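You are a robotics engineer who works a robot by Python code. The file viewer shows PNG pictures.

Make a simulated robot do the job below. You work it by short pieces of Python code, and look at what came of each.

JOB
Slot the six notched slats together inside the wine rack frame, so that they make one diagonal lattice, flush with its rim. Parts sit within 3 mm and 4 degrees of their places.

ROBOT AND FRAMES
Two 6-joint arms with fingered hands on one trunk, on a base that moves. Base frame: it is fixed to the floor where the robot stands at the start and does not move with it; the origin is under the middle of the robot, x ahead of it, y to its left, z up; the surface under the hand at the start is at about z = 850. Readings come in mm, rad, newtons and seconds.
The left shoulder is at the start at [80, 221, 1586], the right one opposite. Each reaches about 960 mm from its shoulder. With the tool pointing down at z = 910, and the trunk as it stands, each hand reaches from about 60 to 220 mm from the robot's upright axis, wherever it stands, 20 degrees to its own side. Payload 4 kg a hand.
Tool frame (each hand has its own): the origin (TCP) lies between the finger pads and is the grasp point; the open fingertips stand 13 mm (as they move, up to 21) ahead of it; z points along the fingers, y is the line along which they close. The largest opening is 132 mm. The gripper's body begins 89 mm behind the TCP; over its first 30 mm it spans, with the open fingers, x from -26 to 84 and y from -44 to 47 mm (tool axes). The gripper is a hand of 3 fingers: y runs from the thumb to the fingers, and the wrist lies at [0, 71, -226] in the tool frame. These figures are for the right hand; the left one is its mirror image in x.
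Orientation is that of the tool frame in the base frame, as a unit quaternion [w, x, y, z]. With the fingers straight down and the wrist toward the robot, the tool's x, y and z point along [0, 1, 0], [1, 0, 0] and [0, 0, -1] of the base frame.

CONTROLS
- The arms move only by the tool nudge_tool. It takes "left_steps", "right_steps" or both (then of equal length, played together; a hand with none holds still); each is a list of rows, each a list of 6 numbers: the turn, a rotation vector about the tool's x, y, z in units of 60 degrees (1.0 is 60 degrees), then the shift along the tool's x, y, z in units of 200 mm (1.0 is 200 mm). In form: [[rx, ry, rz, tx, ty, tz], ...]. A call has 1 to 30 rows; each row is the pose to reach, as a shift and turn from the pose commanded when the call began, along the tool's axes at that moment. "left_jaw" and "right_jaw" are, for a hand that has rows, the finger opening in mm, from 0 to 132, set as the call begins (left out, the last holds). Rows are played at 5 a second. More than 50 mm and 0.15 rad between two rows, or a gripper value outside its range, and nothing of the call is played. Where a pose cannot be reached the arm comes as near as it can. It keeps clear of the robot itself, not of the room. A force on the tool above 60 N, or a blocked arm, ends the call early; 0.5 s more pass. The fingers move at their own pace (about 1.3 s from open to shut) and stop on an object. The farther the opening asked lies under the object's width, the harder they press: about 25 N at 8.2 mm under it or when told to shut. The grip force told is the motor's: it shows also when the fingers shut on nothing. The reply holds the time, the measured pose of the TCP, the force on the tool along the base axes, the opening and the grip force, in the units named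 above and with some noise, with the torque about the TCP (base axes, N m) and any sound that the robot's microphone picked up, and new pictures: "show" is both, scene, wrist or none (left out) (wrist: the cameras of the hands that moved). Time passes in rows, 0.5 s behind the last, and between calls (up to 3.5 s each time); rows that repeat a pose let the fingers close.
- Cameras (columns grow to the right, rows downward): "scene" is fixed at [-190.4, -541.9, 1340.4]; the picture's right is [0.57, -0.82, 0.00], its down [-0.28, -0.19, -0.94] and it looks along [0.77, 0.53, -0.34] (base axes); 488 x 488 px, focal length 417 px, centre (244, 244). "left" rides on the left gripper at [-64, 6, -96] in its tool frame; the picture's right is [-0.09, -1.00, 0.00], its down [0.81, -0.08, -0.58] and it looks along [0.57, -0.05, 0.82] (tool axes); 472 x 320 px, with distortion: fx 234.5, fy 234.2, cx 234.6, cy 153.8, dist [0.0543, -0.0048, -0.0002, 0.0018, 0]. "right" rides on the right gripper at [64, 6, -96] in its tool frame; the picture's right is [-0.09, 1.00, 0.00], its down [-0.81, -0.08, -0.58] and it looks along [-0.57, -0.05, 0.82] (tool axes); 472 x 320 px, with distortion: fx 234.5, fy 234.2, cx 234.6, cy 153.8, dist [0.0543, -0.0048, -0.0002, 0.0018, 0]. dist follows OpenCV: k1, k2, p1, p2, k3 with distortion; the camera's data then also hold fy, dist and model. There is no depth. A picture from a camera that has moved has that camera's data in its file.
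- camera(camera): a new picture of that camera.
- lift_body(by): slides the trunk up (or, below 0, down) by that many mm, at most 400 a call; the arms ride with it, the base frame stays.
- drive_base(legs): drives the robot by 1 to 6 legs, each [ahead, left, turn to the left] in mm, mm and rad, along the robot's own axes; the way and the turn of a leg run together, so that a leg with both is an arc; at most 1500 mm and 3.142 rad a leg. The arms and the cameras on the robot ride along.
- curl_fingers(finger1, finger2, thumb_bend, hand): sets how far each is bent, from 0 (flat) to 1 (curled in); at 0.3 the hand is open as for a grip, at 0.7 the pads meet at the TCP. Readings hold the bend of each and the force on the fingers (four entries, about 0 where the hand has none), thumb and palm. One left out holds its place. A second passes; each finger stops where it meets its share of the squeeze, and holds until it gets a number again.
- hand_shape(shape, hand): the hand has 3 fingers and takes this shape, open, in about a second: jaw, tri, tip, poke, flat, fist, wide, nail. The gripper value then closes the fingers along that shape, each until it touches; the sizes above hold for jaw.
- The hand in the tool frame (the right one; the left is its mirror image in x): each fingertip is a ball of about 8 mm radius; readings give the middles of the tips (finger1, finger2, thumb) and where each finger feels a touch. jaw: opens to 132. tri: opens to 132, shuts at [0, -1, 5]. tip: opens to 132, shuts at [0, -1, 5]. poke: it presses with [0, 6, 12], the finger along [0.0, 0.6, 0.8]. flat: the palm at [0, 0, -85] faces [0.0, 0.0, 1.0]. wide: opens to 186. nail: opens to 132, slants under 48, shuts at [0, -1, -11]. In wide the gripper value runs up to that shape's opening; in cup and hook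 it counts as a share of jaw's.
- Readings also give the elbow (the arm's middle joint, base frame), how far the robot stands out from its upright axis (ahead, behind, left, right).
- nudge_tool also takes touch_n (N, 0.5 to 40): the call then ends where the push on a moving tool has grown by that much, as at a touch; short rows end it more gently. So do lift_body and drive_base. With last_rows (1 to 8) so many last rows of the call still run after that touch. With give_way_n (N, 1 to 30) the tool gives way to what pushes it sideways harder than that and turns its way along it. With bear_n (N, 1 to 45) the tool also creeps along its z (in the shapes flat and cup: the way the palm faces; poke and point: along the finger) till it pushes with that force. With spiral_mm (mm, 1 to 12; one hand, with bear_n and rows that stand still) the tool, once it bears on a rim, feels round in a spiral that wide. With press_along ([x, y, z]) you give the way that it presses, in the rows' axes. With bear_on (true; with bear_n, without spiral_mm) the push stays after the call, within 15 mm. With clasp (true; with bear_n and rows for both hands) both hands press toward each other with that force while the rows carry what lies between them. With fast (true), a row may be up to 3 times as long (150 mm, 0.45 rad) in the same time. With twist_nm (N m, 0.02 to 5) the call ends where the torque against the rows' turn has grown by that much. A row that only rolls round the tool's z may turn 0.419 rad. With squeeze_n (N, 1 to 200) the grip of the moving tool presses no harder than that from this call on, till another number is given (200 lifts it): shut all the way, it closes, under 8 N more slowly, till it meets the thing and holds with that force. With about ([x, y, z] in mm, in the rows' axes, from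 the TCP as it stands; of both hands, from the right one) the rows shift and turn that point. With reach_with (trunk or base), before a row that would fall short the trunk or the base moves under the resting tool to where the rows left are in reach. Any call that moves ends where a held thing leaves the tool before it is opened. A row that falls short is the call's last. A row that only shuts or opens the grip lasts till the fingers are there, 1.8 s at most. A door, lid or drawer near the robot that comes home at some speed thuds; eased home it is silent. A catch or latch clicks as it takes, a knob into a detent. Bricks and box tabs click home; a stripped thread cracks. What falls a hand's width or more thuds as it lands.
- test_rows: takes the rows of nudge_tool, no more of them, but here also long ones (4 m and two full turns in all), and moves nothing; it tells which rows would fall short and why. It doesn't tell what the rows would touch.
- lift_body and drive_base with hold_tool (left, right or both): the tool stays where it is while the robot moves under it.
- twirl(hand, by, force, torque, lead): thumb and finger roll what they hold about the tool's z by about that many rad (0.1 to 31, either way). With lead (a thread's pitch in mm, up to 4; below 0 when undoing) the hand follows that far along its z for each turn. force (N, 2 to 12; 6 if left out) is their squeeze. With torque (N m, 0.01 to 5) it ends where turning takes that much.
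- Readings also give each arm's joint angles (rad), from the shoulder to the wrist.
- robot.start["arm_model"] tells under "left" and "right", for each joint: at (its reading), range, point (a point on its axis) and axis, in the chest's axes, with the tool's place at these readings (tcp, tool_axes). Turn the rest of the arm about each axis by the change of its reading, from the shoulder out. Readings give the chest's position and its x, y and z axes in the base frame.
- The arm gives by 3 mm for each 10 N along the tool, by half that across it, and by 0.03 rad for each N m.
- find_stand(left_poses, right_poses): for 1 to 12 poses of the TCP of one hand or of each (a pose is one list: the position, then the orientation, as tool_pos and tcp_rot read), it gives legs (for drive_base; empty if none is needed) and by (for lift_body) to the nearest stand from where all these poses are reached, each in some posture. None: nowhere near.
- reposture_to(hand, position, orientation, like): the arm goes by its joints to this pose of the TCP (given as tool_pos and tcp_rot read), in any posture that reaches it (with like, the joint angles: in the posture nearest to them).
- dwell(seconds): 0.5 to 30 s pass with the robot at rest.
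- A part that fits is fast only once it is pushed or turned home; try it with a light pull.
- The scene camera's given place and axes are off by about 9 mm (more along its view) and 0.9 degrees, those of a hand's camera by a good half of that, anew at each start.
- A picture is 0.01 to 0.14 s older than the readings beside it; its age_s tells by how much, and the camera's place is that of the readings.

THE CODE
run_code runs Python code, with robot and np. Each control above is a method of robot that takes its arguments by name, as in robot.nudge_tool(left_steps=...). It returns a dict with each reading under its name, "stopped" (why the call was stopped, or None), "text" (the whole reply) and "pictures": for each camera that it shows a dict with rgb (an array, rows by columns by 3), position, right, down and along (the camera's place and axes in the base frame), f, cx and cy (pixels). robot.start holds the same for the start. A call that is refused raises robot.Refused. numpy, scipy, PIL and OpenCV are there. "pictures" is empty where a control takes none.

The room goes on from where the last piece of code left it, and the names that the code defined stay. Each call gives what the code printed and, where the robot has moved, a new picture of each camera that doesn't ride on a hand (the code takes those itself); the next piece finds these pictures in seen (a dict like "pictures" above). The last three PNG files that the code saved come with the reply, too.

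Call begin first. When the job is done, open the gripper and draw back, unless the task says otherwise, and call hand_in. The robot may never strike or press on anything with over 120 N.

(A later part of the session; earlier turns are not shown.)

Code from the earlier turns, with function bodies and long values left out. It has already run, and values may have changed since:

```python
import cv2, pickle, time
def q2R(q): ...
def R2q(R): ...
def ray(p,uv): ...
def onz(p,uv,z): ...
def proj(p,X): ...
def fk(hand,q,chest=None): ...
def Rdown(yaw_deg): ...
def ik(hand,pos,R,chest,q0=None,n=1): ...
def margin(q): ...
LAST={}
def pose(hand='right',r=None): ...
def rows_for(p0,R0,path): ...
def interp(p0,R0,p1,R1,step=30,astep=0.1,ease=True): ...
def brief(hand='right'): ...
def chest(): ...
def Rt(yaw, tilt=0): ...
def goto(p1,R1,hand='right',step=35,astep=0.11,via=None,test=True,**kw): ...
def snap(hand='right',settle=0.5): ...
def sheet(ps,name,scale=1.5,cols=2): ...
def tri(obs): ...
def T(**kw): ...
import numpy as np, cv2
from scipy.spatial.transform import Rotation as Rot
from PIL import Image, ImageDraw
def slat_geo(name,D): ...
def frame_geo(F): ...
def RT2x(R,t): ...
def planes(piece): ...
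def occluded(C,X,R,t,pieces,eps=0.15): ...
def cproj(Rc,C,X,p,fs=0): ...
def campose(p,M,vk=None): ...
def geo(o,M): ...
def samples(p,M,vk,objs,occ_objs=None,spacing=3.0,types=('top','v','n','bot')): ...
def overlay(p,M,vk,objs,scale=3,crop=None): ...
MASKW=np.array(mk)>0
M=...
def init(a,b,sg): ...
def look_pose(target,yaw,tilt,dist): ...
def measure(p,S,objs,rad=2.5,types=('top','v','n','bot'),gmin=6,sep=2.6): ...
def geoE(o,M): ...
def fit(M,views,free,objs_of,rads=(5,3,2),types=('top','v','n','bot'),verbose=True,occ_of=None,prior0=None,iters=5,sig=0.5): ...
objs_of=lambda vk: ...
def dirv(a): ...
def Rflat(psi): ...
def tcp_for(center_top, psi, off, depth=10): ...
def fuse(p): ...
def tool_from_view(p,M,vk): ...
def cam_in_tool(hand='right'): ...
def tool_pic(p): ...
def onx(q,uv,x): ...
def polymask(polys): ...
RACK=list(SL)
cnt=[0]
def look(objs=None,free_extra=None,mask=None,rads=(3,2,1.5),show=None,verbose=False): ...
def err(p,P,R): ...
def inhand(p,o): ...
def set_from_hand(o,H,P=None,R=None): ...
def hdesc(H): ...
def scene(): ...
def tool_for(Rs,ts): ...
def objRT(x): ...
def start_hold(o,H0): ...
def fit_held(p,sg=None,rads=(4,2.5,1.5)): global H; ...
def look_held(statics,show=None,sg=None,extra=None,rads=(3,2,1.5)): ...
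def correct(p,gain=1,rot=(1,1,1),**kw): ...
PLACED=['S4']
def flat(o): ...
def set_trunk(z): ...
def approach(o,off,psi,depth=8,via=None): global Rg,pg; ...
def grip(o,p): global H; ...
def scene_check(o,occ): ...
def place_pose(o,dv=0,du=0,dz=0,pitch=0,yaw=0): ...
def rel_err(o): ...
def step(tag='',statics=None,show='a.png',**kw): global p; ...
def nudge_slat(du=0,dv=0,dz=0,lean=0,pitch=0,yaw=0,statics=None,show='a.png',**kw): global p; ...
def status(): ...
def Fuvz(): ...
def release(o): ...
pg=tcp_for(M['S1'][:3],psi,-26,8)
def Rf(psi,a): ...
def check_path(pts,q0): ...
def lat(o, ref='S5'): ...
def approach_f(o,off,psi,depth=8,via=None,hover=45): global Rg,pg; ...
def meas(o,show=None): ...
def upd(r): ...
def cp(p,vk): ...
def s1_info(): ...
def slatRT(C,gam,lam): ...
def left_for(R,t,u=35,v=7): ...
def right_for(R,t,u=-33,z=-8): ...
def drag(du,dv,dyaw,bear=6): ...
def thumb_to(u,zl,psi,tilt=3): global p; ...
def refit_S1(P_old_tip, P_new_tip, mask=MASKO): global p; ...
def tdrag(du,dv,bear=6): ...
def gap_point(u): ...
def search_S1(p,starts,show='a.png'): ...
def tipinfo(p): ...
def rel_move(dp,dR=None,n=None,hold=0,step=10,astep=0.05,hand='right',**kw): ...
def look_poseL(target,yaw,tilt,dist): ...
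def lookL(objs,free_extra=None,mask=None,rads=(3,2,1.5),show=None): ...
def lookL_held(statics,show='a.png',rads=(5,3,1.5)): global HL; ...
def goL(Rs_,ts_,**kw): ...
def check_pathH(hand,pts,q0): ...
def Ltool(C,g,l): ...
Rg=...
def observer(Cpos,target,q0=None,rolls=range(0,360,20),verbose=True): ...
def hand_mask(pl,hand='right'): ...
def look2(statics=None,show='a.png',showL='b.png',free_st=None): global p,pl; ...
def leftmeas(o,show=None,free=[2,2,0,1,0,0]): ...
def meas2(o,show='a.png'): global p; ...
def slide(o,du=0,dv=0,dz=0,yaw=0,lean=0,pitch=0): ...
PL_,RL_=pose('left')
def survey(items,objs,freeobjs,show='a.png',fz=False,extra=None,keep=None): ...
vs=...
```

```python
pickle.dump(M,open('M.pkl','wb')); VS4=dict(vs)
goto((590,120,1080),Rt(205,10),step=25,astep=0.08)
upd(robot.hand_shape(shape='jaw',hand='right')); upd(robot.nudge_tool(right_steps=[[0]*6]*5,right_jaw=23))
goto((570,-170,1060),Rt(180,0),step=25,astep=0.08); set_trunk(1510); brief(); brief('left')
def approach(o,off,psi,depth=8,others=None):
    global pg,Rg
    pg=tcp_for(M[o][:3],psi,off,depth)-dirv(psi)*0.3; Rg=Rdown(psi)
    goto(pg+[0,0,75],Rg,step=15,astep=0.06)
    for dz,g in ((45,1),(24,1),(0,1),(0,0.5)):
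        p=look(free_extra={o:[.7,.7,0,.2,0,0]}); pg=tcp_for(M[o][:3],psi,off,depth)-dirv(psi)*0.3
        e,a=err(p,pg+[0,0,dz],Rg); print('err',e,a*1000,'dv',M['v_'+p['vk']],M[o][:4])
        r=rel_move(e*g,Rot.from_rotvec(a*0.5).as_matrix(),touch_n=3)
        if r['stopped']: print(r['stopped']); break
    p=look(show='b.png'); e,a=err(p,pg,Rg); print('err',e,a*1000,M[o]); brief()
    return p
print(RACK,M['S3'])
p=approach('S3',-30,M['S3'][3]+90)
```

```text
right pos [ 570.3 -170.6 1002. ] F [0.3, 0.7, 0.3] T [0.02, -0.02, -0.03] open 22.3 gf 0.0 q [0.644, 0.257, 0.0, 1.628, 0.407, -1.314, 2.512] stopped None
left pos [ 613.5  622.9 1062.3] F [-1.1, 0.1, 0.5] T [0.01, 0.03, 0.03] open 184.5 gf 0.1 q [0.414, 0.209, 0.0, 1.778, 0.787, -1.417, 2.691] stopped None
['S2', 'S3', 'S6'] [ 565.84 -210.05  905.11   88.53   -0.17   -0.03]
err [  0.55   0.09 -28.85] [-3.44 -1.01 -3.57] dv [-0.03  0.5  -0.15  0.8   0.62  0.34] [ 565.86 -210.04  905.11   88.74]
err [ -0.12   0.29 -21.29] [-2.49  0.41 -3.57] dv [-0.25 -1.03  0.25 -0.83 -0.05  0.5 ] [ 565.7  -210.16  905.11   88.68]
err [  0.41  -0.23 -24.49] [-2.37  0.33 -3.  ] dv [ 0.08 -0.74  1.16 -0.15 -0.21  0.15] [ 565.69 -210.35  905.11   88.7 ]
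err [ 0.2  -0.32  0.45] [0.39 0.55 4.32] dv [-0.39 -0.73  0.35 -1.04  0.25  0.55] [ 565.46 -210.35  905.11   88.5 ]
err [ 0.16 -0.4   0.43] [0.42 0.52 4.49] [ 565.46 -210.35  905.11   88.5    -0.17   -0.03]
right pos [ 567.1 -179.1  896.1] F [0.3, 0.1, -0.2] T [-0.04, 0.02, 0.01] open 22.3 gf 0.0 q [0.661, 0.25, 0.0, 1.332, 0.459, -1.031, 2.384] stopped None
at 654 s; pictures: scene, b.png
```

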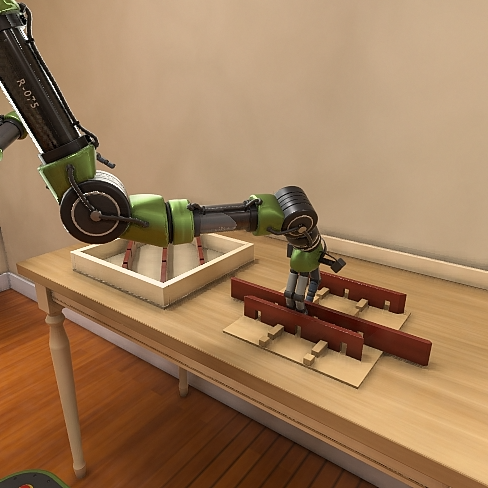

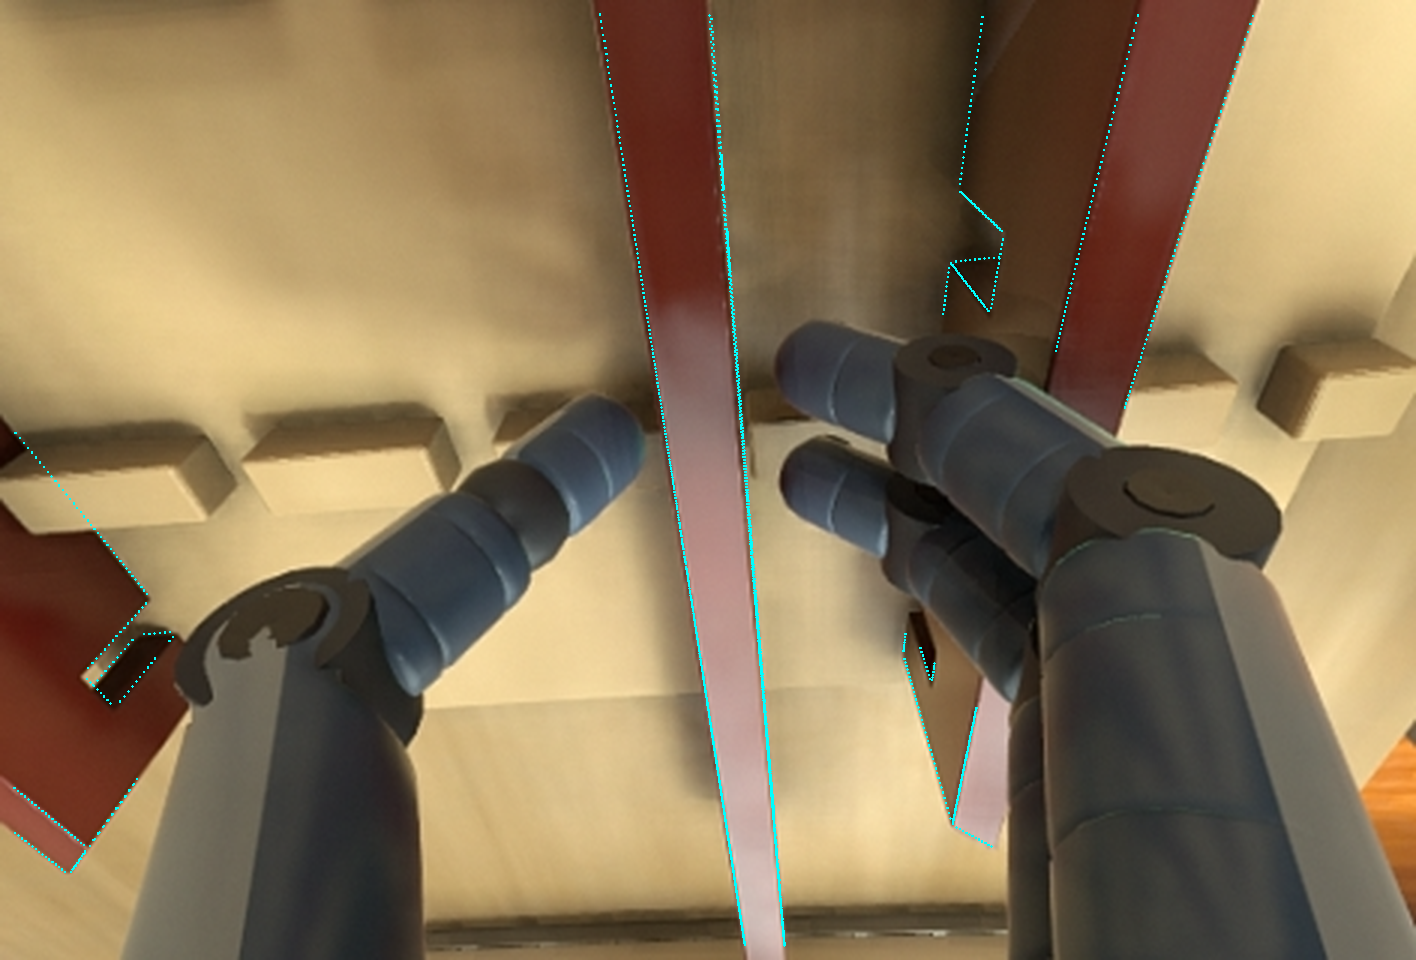

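```python
import inspect
p=look(free_extra={'S3':[.5,.5,0,.2,0,0]}); print(M['S3'])
grip('S3',p)
p=look_held(RACK,show='a.png',sg=[0.1,1.5,0.15,1,0.3,0.3]); brief()
r=rel_move([0,0,8],n=4,hold=2); print(r['stopped']); brief()
p=look_held(RACK,show='b.png',sg=[0.1,1.5,0.15,1,1,0.3]); print(M['S3'])
```

```text
[ 565.45 -210.35  905.11   88.48   -0.17   -0.03]
before [  0.     0.07   3.5   -0.21   0.14  -0.04  30.43   0.   -11.96 180.  ]
right pos [ 567.3 -180.3  897. ] F [0.4, 0.3, 0.0] T [0.01, -0.01, -0.03] open 8.5 gf 25.4 q [0.661, 0.25, 0.0, 1.33, 0.459, -1.031, 2.384] stopped None
[[11.8, 7.4, 4.5], [-12.2, 5.7, 3.7], [0.0, -4.7, 3.0]] [12.4, 12.8, 0.0, 0.1, 24.6, 0.0]
t=656 held [ 0.    2.44  3.53 -0.27 -0.09  0.18] t,w [10.93 13.52] res 0.31 dv [-0.56 -0.29 -0.53 -1.59  1.05  1.36]
right pos [ 567.4 -180.3  897.1] F [-1.0, 0.0, -0.4] T [-0.01, 0.01, 0.01] open 8.5 gf 25.1 q [0.661, 0.25, 0.0, 1.33, 0.459, -1.031, 2.384] stopped None
None
right pos [ 566.6 -179.5  906.1] F [-1.2, 0.0, -1.4] T [0.04, 0.03, 0.0] open 8.2 gf 24.8 q [0.661, 0.248, 0.0, 1.358, 0.454, -1.056, 2.398] stopped None
t=658 held [ 0.    2.43  3.5  -0.31 -0.1   0.01] t,w [11.64 13.52] res 0.26 dv [-0.36 -0.62 -0.48 -1.24  0.08  2.03]
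[ 563.49 -210.57  913.38   88.64    0.1     0.01]
at 658 s; pictures: scene, a.png, b.png
```

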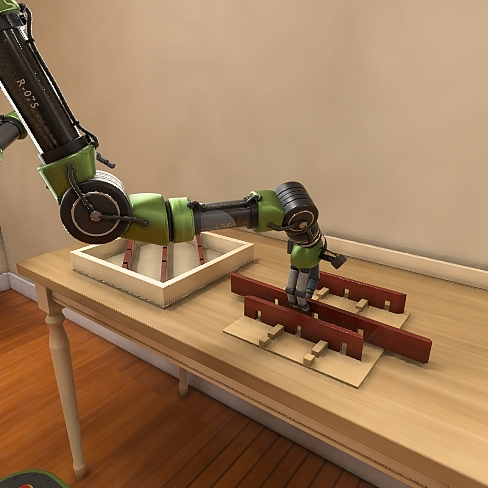

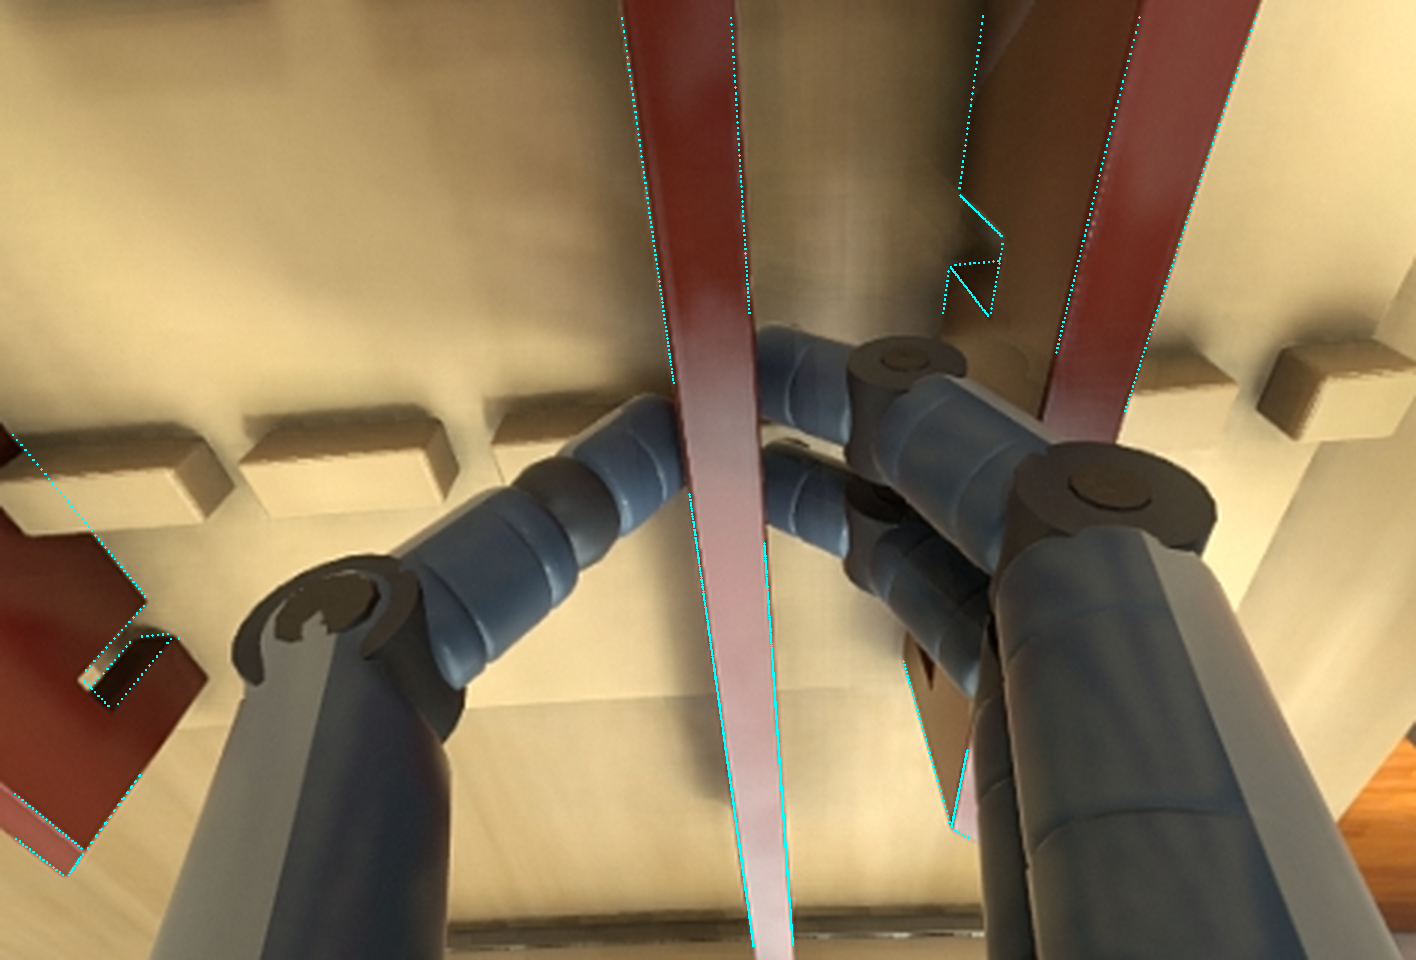

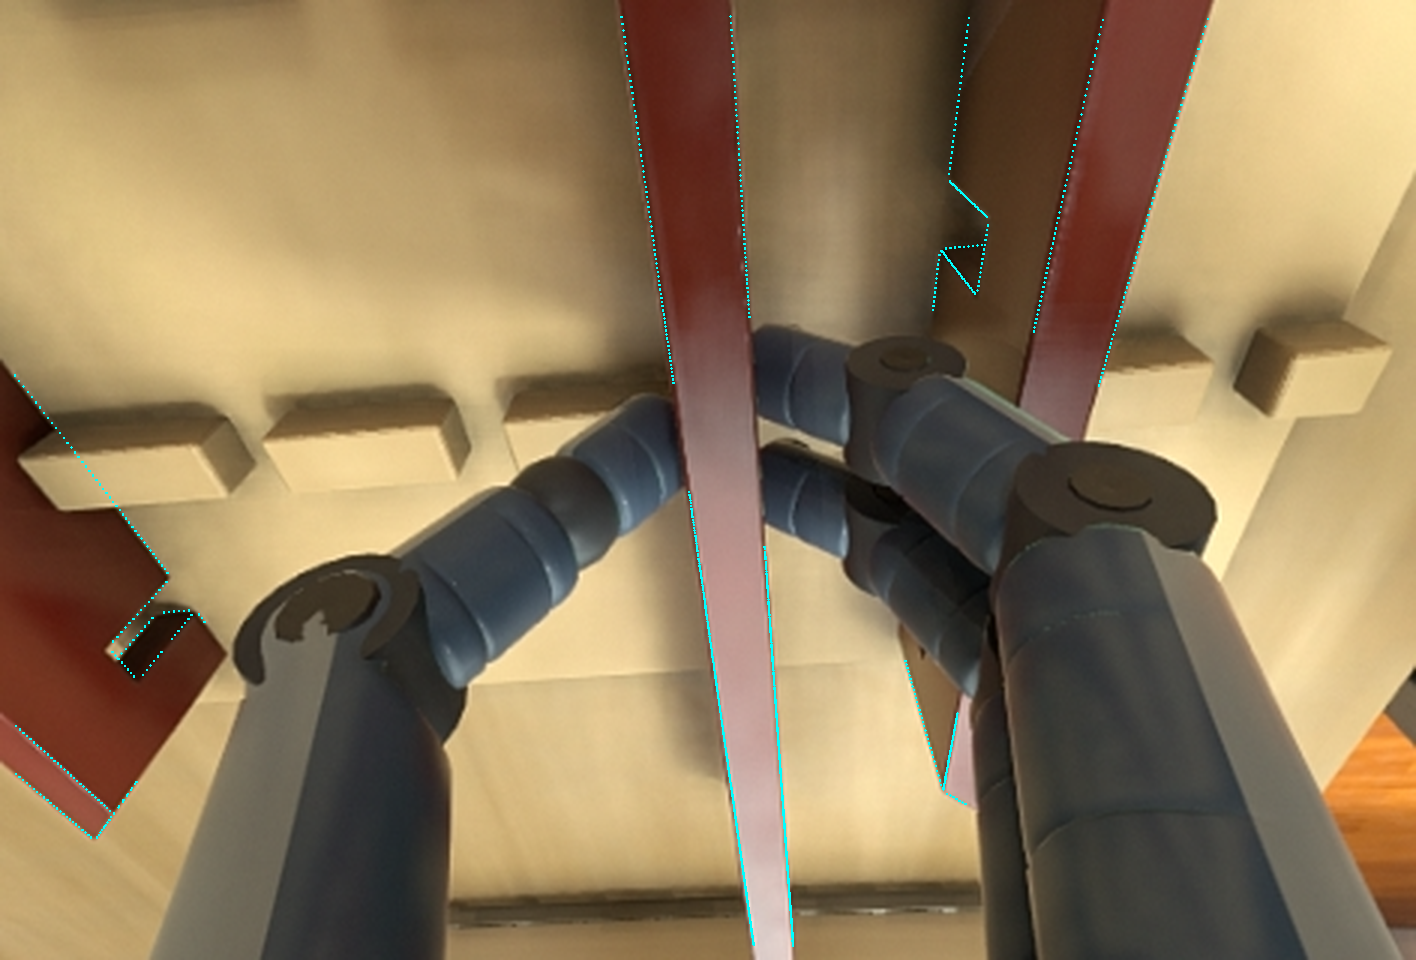

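```python
SGU=[0.1,1.5,0.15,1,1,0.3]
for d in ([1.5,0,20],[0,0,30],[0,0,25]):
    r=rel_move(d,n=6,touch_n=4); print(r['stopped']); brief()
    p=look_held(RACK,show='b.png',sg=SGU); print(M['S3'])
    if r['stopped']: break
ps,Mi=scene_check('S3',RACK)
Image.fromarray(overlay(ps,M,'s1',['S3']+RACK,3)).save('a.png')
```

```text
None
right pos [ 567.1 -179.5  924.9] F [-0.2, 0.5, -1.6] T [0.03, -0.02, -0.03] open 8.1 gf 25.2 q [0.66, 0.248, 0.0, 1.419, 0.438, -1.108, 2.429] stopped None
t=661 held [ 0.    2.24  3.5   0.02 -0.13  0.11] t,w [11.61 13.52] res 0.34 dv [ 0.56 -0.58  0.32 -0.42 -0.88  0.22]
[ 564.47 -210.29  933.57   88.27   -0.02    0.04]
None
right pos [ 568.7 -179.6  955.8] F [0.9, -0.3, -1.6] T [0.03, -0.01, 0.03] open 8.6 gf 24.8 q [0.66, 0.25, 0.0, 1.501, 0.424, -1.185, 2.468] stopped None
t=663 held [ 0.    1.72  3.5   0.22 -0.26 -0.17] t,w [11.78 13.52] res 0.23 dv [ 0.28 -0.37 -0.5  -0.56  0.6   0.2 ]
[ 565.79 -210.11  963.42   88.05    0.28   -0.27]
None
right pos [ 567.9 -180.5  979.5] F [0.0, 0.2, -1.6] T [0.05, -0.03, 0.0] open 8.6 gf 25.2 q [0.661, 0.257, 0.0, 1.564, 0.414, -1.248, 2.496] stopped None
t=665 held [-0.    1.86  3.5   0.19 -0.88 -0.54] t,w [11.86 13.52] res 0.27 dv [-0.13 -0.22 -0.15 -0.26  0.82  0.29]
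[ 565.17 -211.15  987.53   88.11    0.84   -0.66]
scene [ 565.17 -211.15  987.53   88.11    0.84   -0.66] [ 565.18 -211.16  988.95   88.11    0.83   -0.89] [0.1  0.09 0.7  0.05 0.1  0.22]
at 665 s; pictures: scene, b.png, a.png
```

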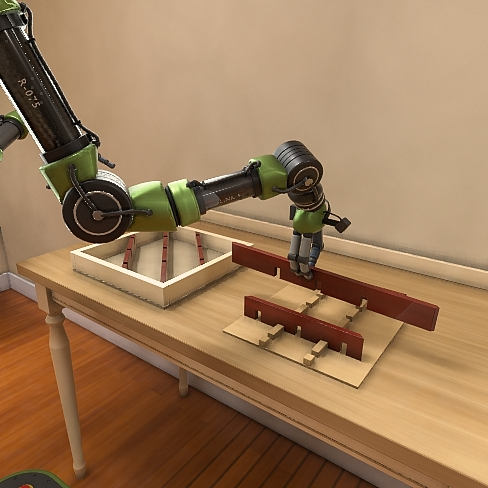

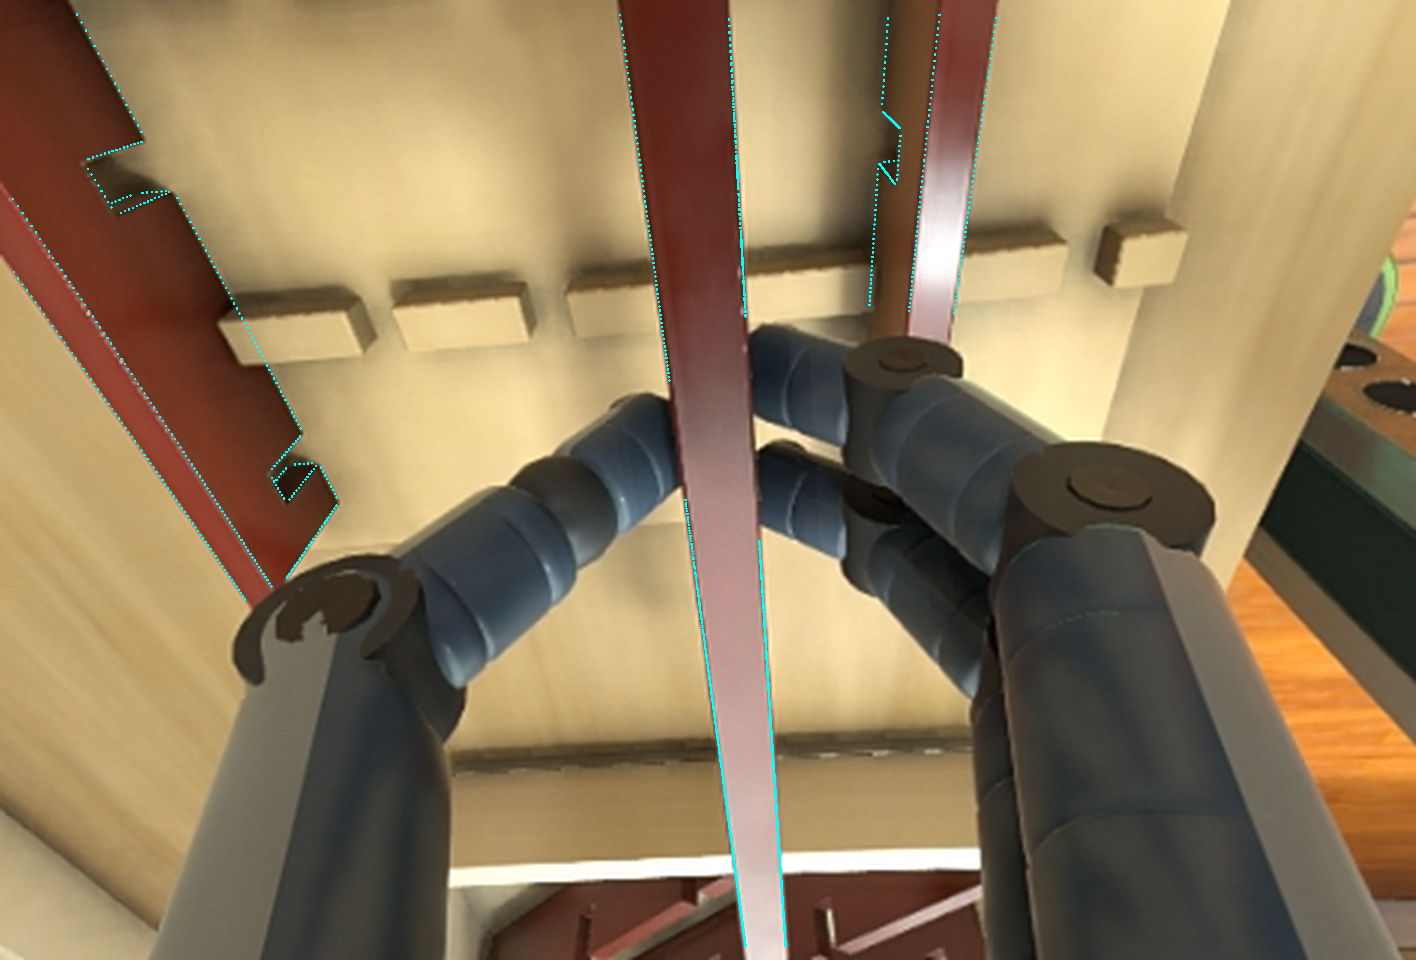

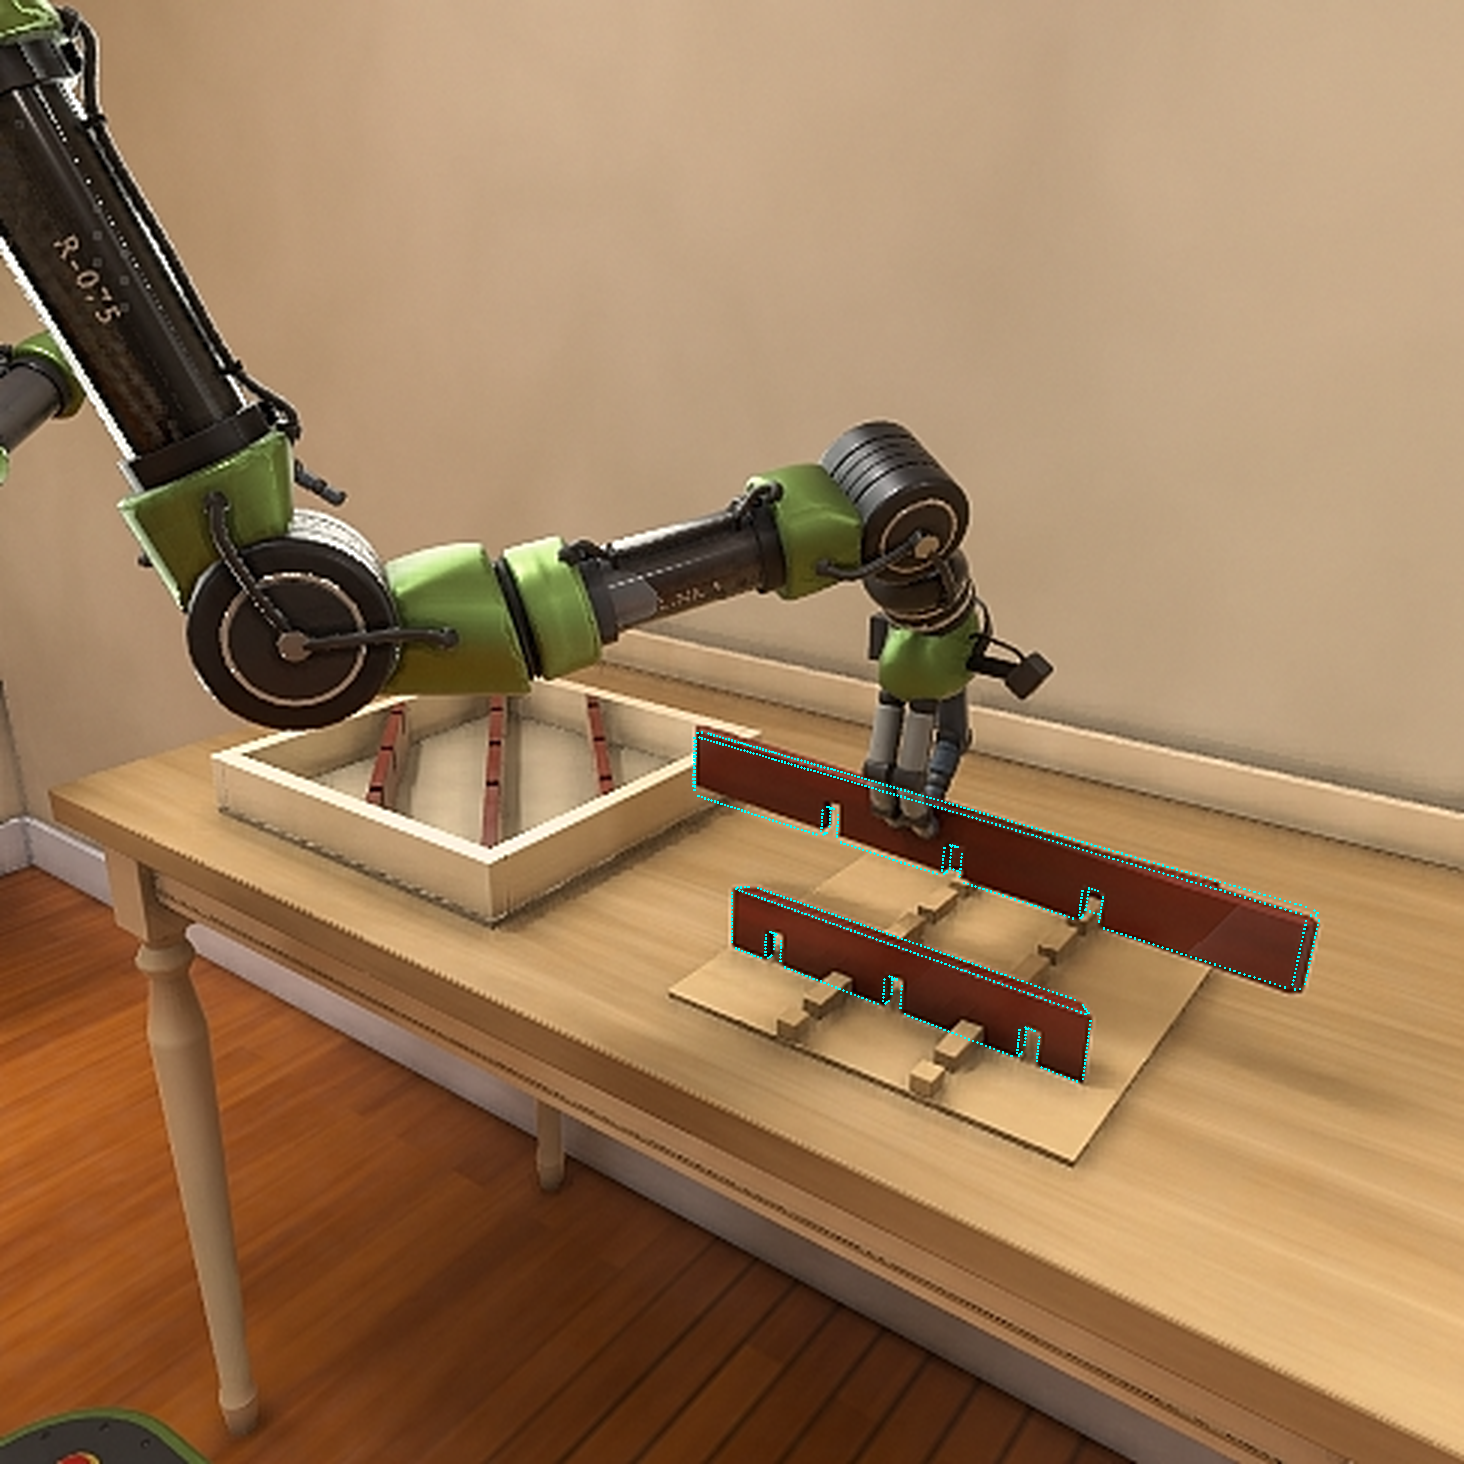

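```python
Pt,Rtg=tool_for(*place_pose('S3',dz=85)); print(Pt,Rtg)
for dz in (85,50,25,0):
    Pq,Rq=tool_for(*place_pose('S3',dz=dz)); e,q=ik('right',Pq,Rq,chest(),q0=LAST['right_joint angles']); print(dz,Pq,e,margin(q),q)
print(pose('left'),LAST['left_joint angles'],chest())
for C,T in (((760,430,1060),(618,289,930)),((740,430,1050),(618,289,930)),((700,500,1070),(618,289,930)),((480,430,1060),(618,289,930)),((500,330,1060),(618,289,930))):
    print(C); o_=observer(C,T)
```

```text
[598.75 312.13 982.78] [[ 0.69 -0.72  0.02]
 [-0.72 -0.69  0.  ]
 [ 0.01 -0.01 -1.  ]]
85 [598.75 312.13 982.78] 8.146166642014481e-13 0.2998406388701573 [-0.35  0.2   0.    1.64  0.28 -1.19  2.7 ]
50 [598.74 312.08 947.78] 2.621570700577666e-13 0.33103473783695003 [-0.35  0.19  0.    1.55  0.3  -1.09  2.67]
25 [598.74 312.05 922.78] 5.685295147509714e-13 0.3557463974849515 [-0.35  0.19  0.    1.48  0.31 -1.02  2.65]
0 [598.73 312.01 897.78] 3.898663972699388e-13 0.3832804649749977 [-0.35  0.19  0.    1.4   0.32 -0.95  2.62]
(array([ 612.4,  624. , 1062. ]), array([[-0.3 , -0.95,  0.07],
       [-0.88,  0.25, -0.41],
       [ 0.37, -0.19, -0.91]])) [0.414, 0.209, 0.0, 1.775, 0.787, -1.415, 2.691] [  43.5  331.9 1512. ]
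(760, 430, 1060)
160 0.26 [692.11 363.76 994.55] tips [778.2  296.07 970.56] [ 610.18  432.81 1027.53] wrist [ 732.86  437.95 1215.8 ] [-0.18  0.75  0.    0.78  0.5  -1.29  2.74]
180 0.58 [692.95 362.98 994.47] tips [ 766.02  278.38 1003.04] [622.53 450.2  995.19] wrist [ 707.13  476.85 1201.72] [-0.13  0.62  0.    0.97  0.76 -1.29  2.42]
200 0.65 [693.62 362.07 994.73] tips [ 744.72  270.64 1034.7 ] [643.9  457.66 963.75] wrist [ 693.04  515.33 1175.36] [-0.06  0.57  0.    0.99  1.05 -1.33  2.05]
220 0.52 [694.02 361.15 995.29] tips [ 716.86  273.78 1061.73] [671.74 454.29 937.  ] wrist [ 692.3   548.76 1139.92] [-0.01  0.58  0.    0.85  1.31 -1.44  1.64]
240 0.07 [694.11 360.32 996.09] tips [ 685.81  287.42 1080.86] [702.67 440.49 918.19] wrist [ 704.99  573.09 1099.66] [ 0.04  0.76  0.    0.41  1.48 -1.64  1.13]
(740, 430, 1050)
160 0.17 [677.13 358.61 984.95] tips [768.02 297.54 960.9 ] [ 590.3   421.38 1017.98] wrist [ 712.77  436.37 1205.86] [-0.19  0.67  0.    0.9   0.48 -1.28  2.84]
180 0.49 [678.03 357.89 984.88] tips [757.31 279.09 993.48] [601.21 439.55 985.54] wrist [ 684.13  473.18 1191.73] [-0.14  0.54  0.    1.07  0.74 -1.25  2.51]
200 0.74 [678.76 357.04 985.14] tips [ 736.74  269.86 1025.23] [621.88 448.5  954.01] wrist [ 667.1   510.4  1165.31] [-0.08  0.48  0.    1.1   1.04 -1.26  2.12]
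220 0.63 [679.23 356.15 985.7 ] tips [ 708.8   270.97 1052.33] [649.81 447.15 927.2 ] wrist [ 663.74  543.56 1129.77] [-0.02  0.48  0.    1.    1.32 -1.37  1.7 ]
240 0.37 [679.39 355.34 986.5 ] tips [ 676.85  282.29 1071.51] [681.64 435.67 908.33] wrist [ 674.45  568.65 1089.4 ] [ 0.03  0.58  0.    0.71  1.51 -1.58  1.26]
(700, 500, 1070)
180 0.17 [ 665.44  410.19 1006.6 ] tips [ 766.64  362.74 1015.34] [ 565.65  461.3  1007.06] wrist [ 633.8   524.27 1211.78] [-0.05  0.37  0.    1.4   0.61 -1.22  2.83]
200 0.57 [ 666.41  409.63 1006.86] tips [ 750.57  347.68 1047.45] [581.91 476.14 975.17] wrist [ 605.08  553.17 1185.05] [ 0.    0.29  0.    1.45  0.91 -1.14  2.43]
220 0.84 [ 667.16  408.97 1007.43] tips [ 724.06  339.79 1074.86] [608.49 483.8  948.05] wrist [ 590.54  582.67 1149.11] [ 0.06  0.25  0.    1.4   1.26 -1.17  1.96]
240 0.67 [ 667.59  408.26 1008.24] tips [ 690.3   340.04 1094.26] [642.21 483.36 928.96] wrist [ 591.93  609.22 1108.27] [ 0.12  0.27  0.    1.26  1.54 -1.34  1.51]
260 0.41 [ 667.65  407.61 1009.19] tips [ 653.36  348.4  1103.31] [678.99 474.87 920.21] wrist [ 609.08  629.62 1067.49] [ 0.16  0.36  0.    0.99  1.7  -1.6   1.1 ]
280 0.1 [ 667.33  407.09 1010.16] tips [ 617.69  363.85 1100.91] [714.39 459.36 922.86] wrist [ 639.93  641.41 1031.66] [ 0.17  0.6   0.    0.47  1.68 -1.91  0.59]
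(480, 430, 1060)
0 0.47 [548.33 359.73 999.38] tips [465.31 285.12 988.84] [ 624.35  441.49 1009.62] wrist [440.82 570.82 999.11] [ 0.06 -0.09  0.    1.36  1.54 -1.54 -0.39]
20 0.32 [547.41 359.08 999.12] tips [457.58 306.63 957.31] [ 631.8   419.91 1040.92] wrist [ 479.52  584.51 1025.35] [ 0.09 -0.01  0.    1.35  1.3  -1.68 -0.56]
160 0.07 [545.45 361.94 993.93] tips [613.65 447.65 970.03] [ 475.95  280.36 1026.86] wrist [ 472.57  402.2  1215.71] [-0.4   0.03  0.    1.88  2.79  1.48  1.41]
240 0.44 [548.91 363.91 995.47] tips [ 622.13  354.69 1079.86] [468.45 373.4  917.97] wrist [ 336.69  375.84 1100.06] [-0.68 -0.27  0.    1.83  1.67  0.61  1.45]
260 0.52 [549.55 363.68 996.4 ] tips [ 599.46  324.3  1088.75] [491.19 403.58 909.38] wrist [ 324.38  400.72 1060.01] [-0.64 -0.31  0.    1.75  0.99  0.44  1.88]
300 0.37 [549.96 362.39 998.23] tips [ 539.09  279.65 1073.1 ] [551.38 447.66 925.46] wrist [340.4  472.85 998.77] [-0.35 -0.31  0.    1.55  2.49 -0.73 -0.21]
320 0.77 [549.68 361.5  998.9 ] tips [ 508.68  270.77 1050.45] [581.56 456.26 948.18] wrist [366.79 511.41 984.97] [-0.16 -0.25  0.    1.46  2.09 -1.05 -0.16]
340 0.68 [549.11 360.57 999.3 ] tips [ 483.06  272.67 1021.19] [606.91 454.11 977.41] wrist [401.67 545.44 985.09] [-0.02 -0.17  0.    1.4   1.8  -1.33 -0.24]
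(500, 330, 1060)
0 0.72 [577.54 302.72 979.23] tips [534.37 199.67 970.  ] [611.44 409.   990.37] wrist [ 392.47  442.   1028.9 ] [-0.38 -0.19  0.    1.55  1.51 -0.65 -0.02]
20 0.69 [576.97 301.74 979.02] tips [511.78 217.59 943.84] [ 633.77  390.9  1016.35] wrist [ 426.09  469.73 1050.67] [-0.26 -0.14  0.    1.57  1.2  -0.98 -0.03]
40 0.68 [576.2  301.02 978.55] tips [497.   245.86 921.51] [ 648.27  362.57 1038.45] wrist [ 462.84  482.63 1079.96] [-0.2  -0.07  0.    1.59  0.97 -1.26 -0.12]
60 0.51 [575.34 300.62 977.89] tips [491.82 281.08 905.7 ] [ 653.19  327.42 1053.99] wrist [ 498.27  479.13 1113.22] [-0.19  0.01  0.    1.59  0.75 -1.5  -0.25]
160 0.16 [572.93 303.78 974.71] tips [591.13 412.52 954.39] [ 553.7   197.47 1004.68] wrist [ 537.88  290.63 1208.62] [-0.56  0.31  0.    1.49  2.64  1.84  1.9 ]
180 0.26 [573.25 304.89 974.65] tips [618.82 407.1  981.23] [526.23 203.16 977.95] wrist [ 511.42  251.4  1196.99] [-0.65  0.31  0.    1.45  2.4   1.75  1.71]
200 0.38 [573.82 305.86 974.86] tips [ 641.42  389.18 1007.39] [503.9  221.26 951.97] wrist [ 477.8   223.66 1175.21] [-0.74  0.28  0.    1.43  2.19  1.62  1.55]
220 0.54 [574.58 306.59 975.33] tips [ 656.19  360.91 1029.72] [489.41 249.6  929.88] wrist [ 441.05  210.77 1145.92] [-0.81  0.24  0.    1.41  2.    1.47  1.42]
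300 0.81 [577.59 305.9  978.27] tips [ 619.15  221.98 1039.91] [527.09 387.67 920.54] wrist [ 346.14  309.57 1028.62] [-0.82 -0.09  0.    1.45  1.14  0.56  1.19]
320 0.78 [577.88 304.93 978.84] tips [ 591.5   202.   1021.12] [554.68 407.28 939.39] wrist [ 349.93  356.78 1017.16] [-0.7  -0.16  0.    1.48  0.46  0.29  1.6 ]
340 0.75 [577.86 303.83 979.17] tips [562.06 194.25 996.84] [583.97 414.69 963.65] wrist [ 366.01  402.77 1017.26] [-0.55 -0.19  0.    1.52  2.12 -0.33 -0.33]
at 665 s; pictures: none, as the robot has not moved
```

```python
P0,R0=pose('right')
Pt,Rtg=tool_for(*place_pose('S3',dz=97))
print(check_pathH('right',[(P0,R0),(P0+[0,0,15],R0),(Pt,Rtg)],LAST['right_joint angles'])[0])
r=goto(Pt,Rtg,via=[(P0+[0,0,15],R0)],step=16,astep=0.03); brief()
p=look_held(['F']+PLACED,show='a.png',sg=SGU); status()
ps,Mi=scene_check('S3',RACK+['F'])
```

```text
[0.48 0.48 0.47 0.46 0.44 0.42 0.4  0.38 0.36 0.34 0.32 0.31 0.29 0.29]
right pos [597.  311.1 994. ] F [-0.1, -0.8, -0.8] T [0.02, 0.06, -0.02] open 7.0 gf 24.8 q [-0.342, 0.188, 0.0, 1.696, 0.274, -1.227, 2.716] stopped None
t=674 held [-0.   -0.11  3.5   0.15  0.29 -0.81] t,w [11.58 13.52] res 0.45 dv [ 0.17 -0.23 -0.67  0.08 -1.05 -1.08]
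   err(u,v,z,lean,pitch,yaw) [-0.05 -0.65 95.96 -1.03 -0.09 -0.16] F_uvz [ 0.1  -0.23 -1.63] T_uvz [ 0.01 -0.03 -0.02]
scene [ 618.36  288.58 1002.19  133.42   -0.97   -0.05] [ 618.35  288.58 1002.7   133.42   -0.96   -1.53] [0.1  0.1  0.5  0.05 0.1  0.21]
at 674 s; pictures: scene, a.png
```

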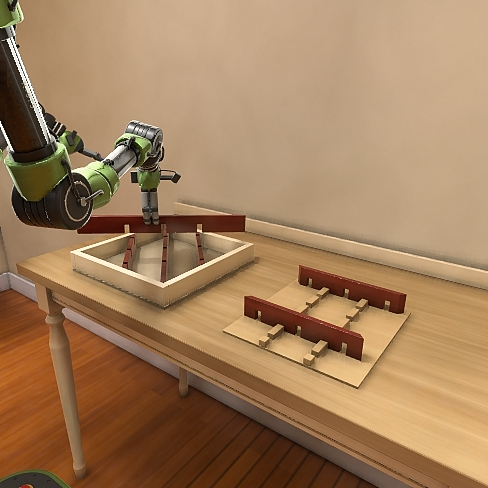

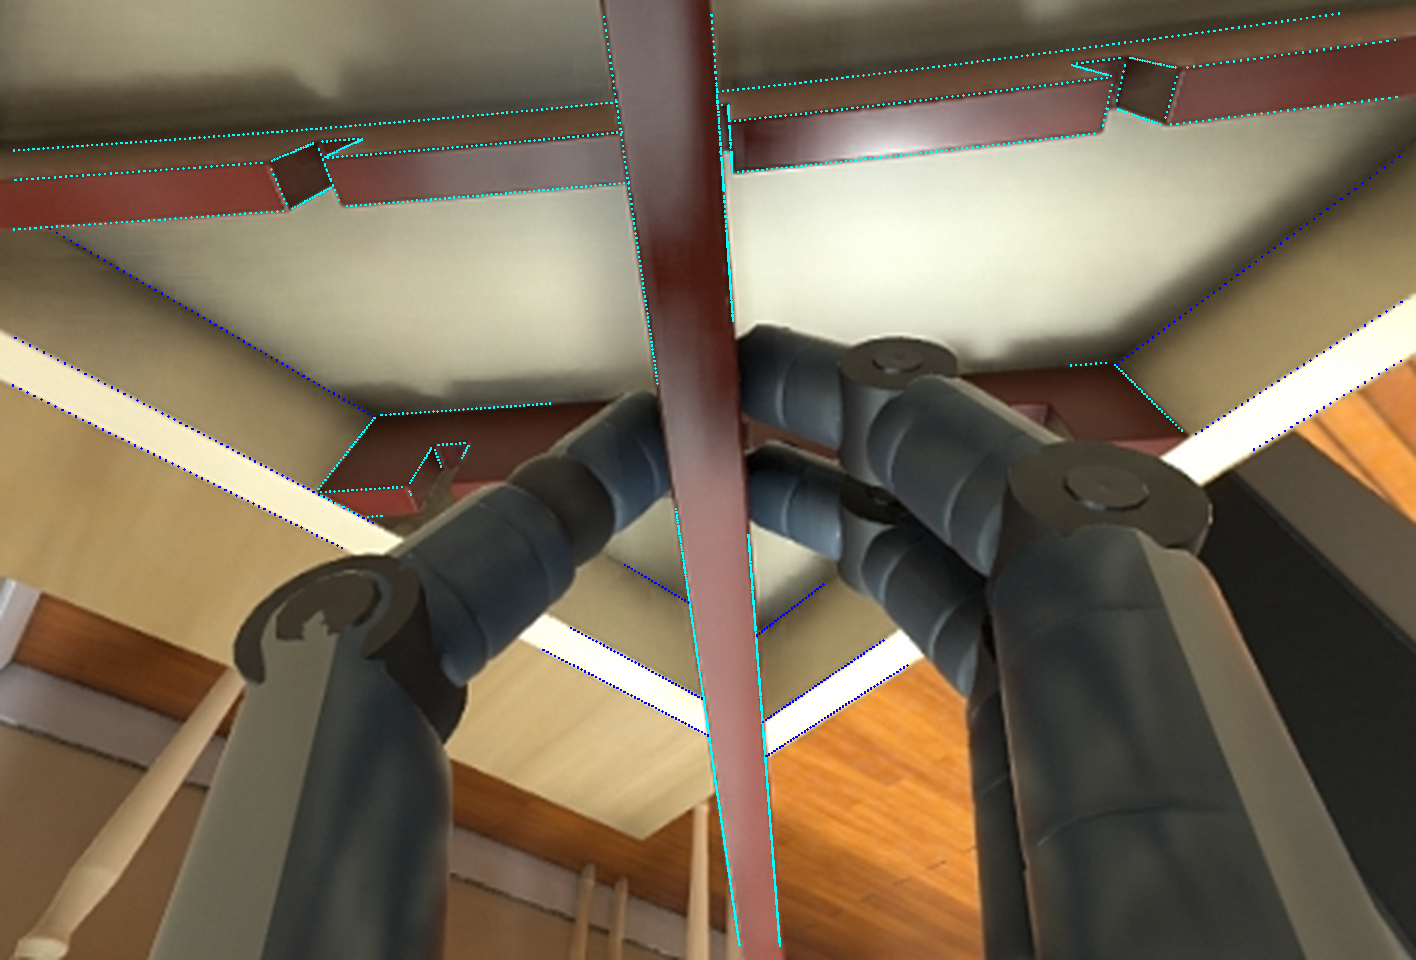

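```python
ob=observer((778,445,1062),(618,289,925),rolls=(190,))[0]
PL0,RL0=pose('left'); print(check_pathH('left',[(PL0,RL0),(ob[2],ob[3])],LAST['left_joint angles'])[0])
r=goto(ob[2],ob[3],hand='left',step=22,astep=0.07); brief('left'); brief()
pl=fuse(snap('left')); Image.fromarray(overlay(pl,M,None,['F']+PLACED+['S3'],3)).save('b.png')
```

```text
190 0.54 [709.5  376.98 999.06] tips [ 772.21  287.5  1024.19] [648.96 469.97 983.04] wrist [ 719.52  514.37 1191.78] [-0.07  0.66  0.    0.88  0.94 -1.31  2.19]
[0.36 0.41 0.46 0.53 0.6  0.67 0.54]
left pos [709.2 375.6 999.2] F [0.3, 0.7, 0.1] T [0.0, 0.02, 0.03] open 184.5 gf 0.1 q [-0.07, 0.646, 0.0, 0.916, 0.932, -1.321, 2.218] stopped None
right pos [596.8 310.6 993.9] F [-0.5, -0.3, -1.1] T [0.04, 0.01, -0.03] open 7.0 gf 25.4 q [-0.342, 0.187, 0.0, 1.7, 0.274, -1.227, 2.716] stopped None
at 678 s; pictures: scene, b.png
```

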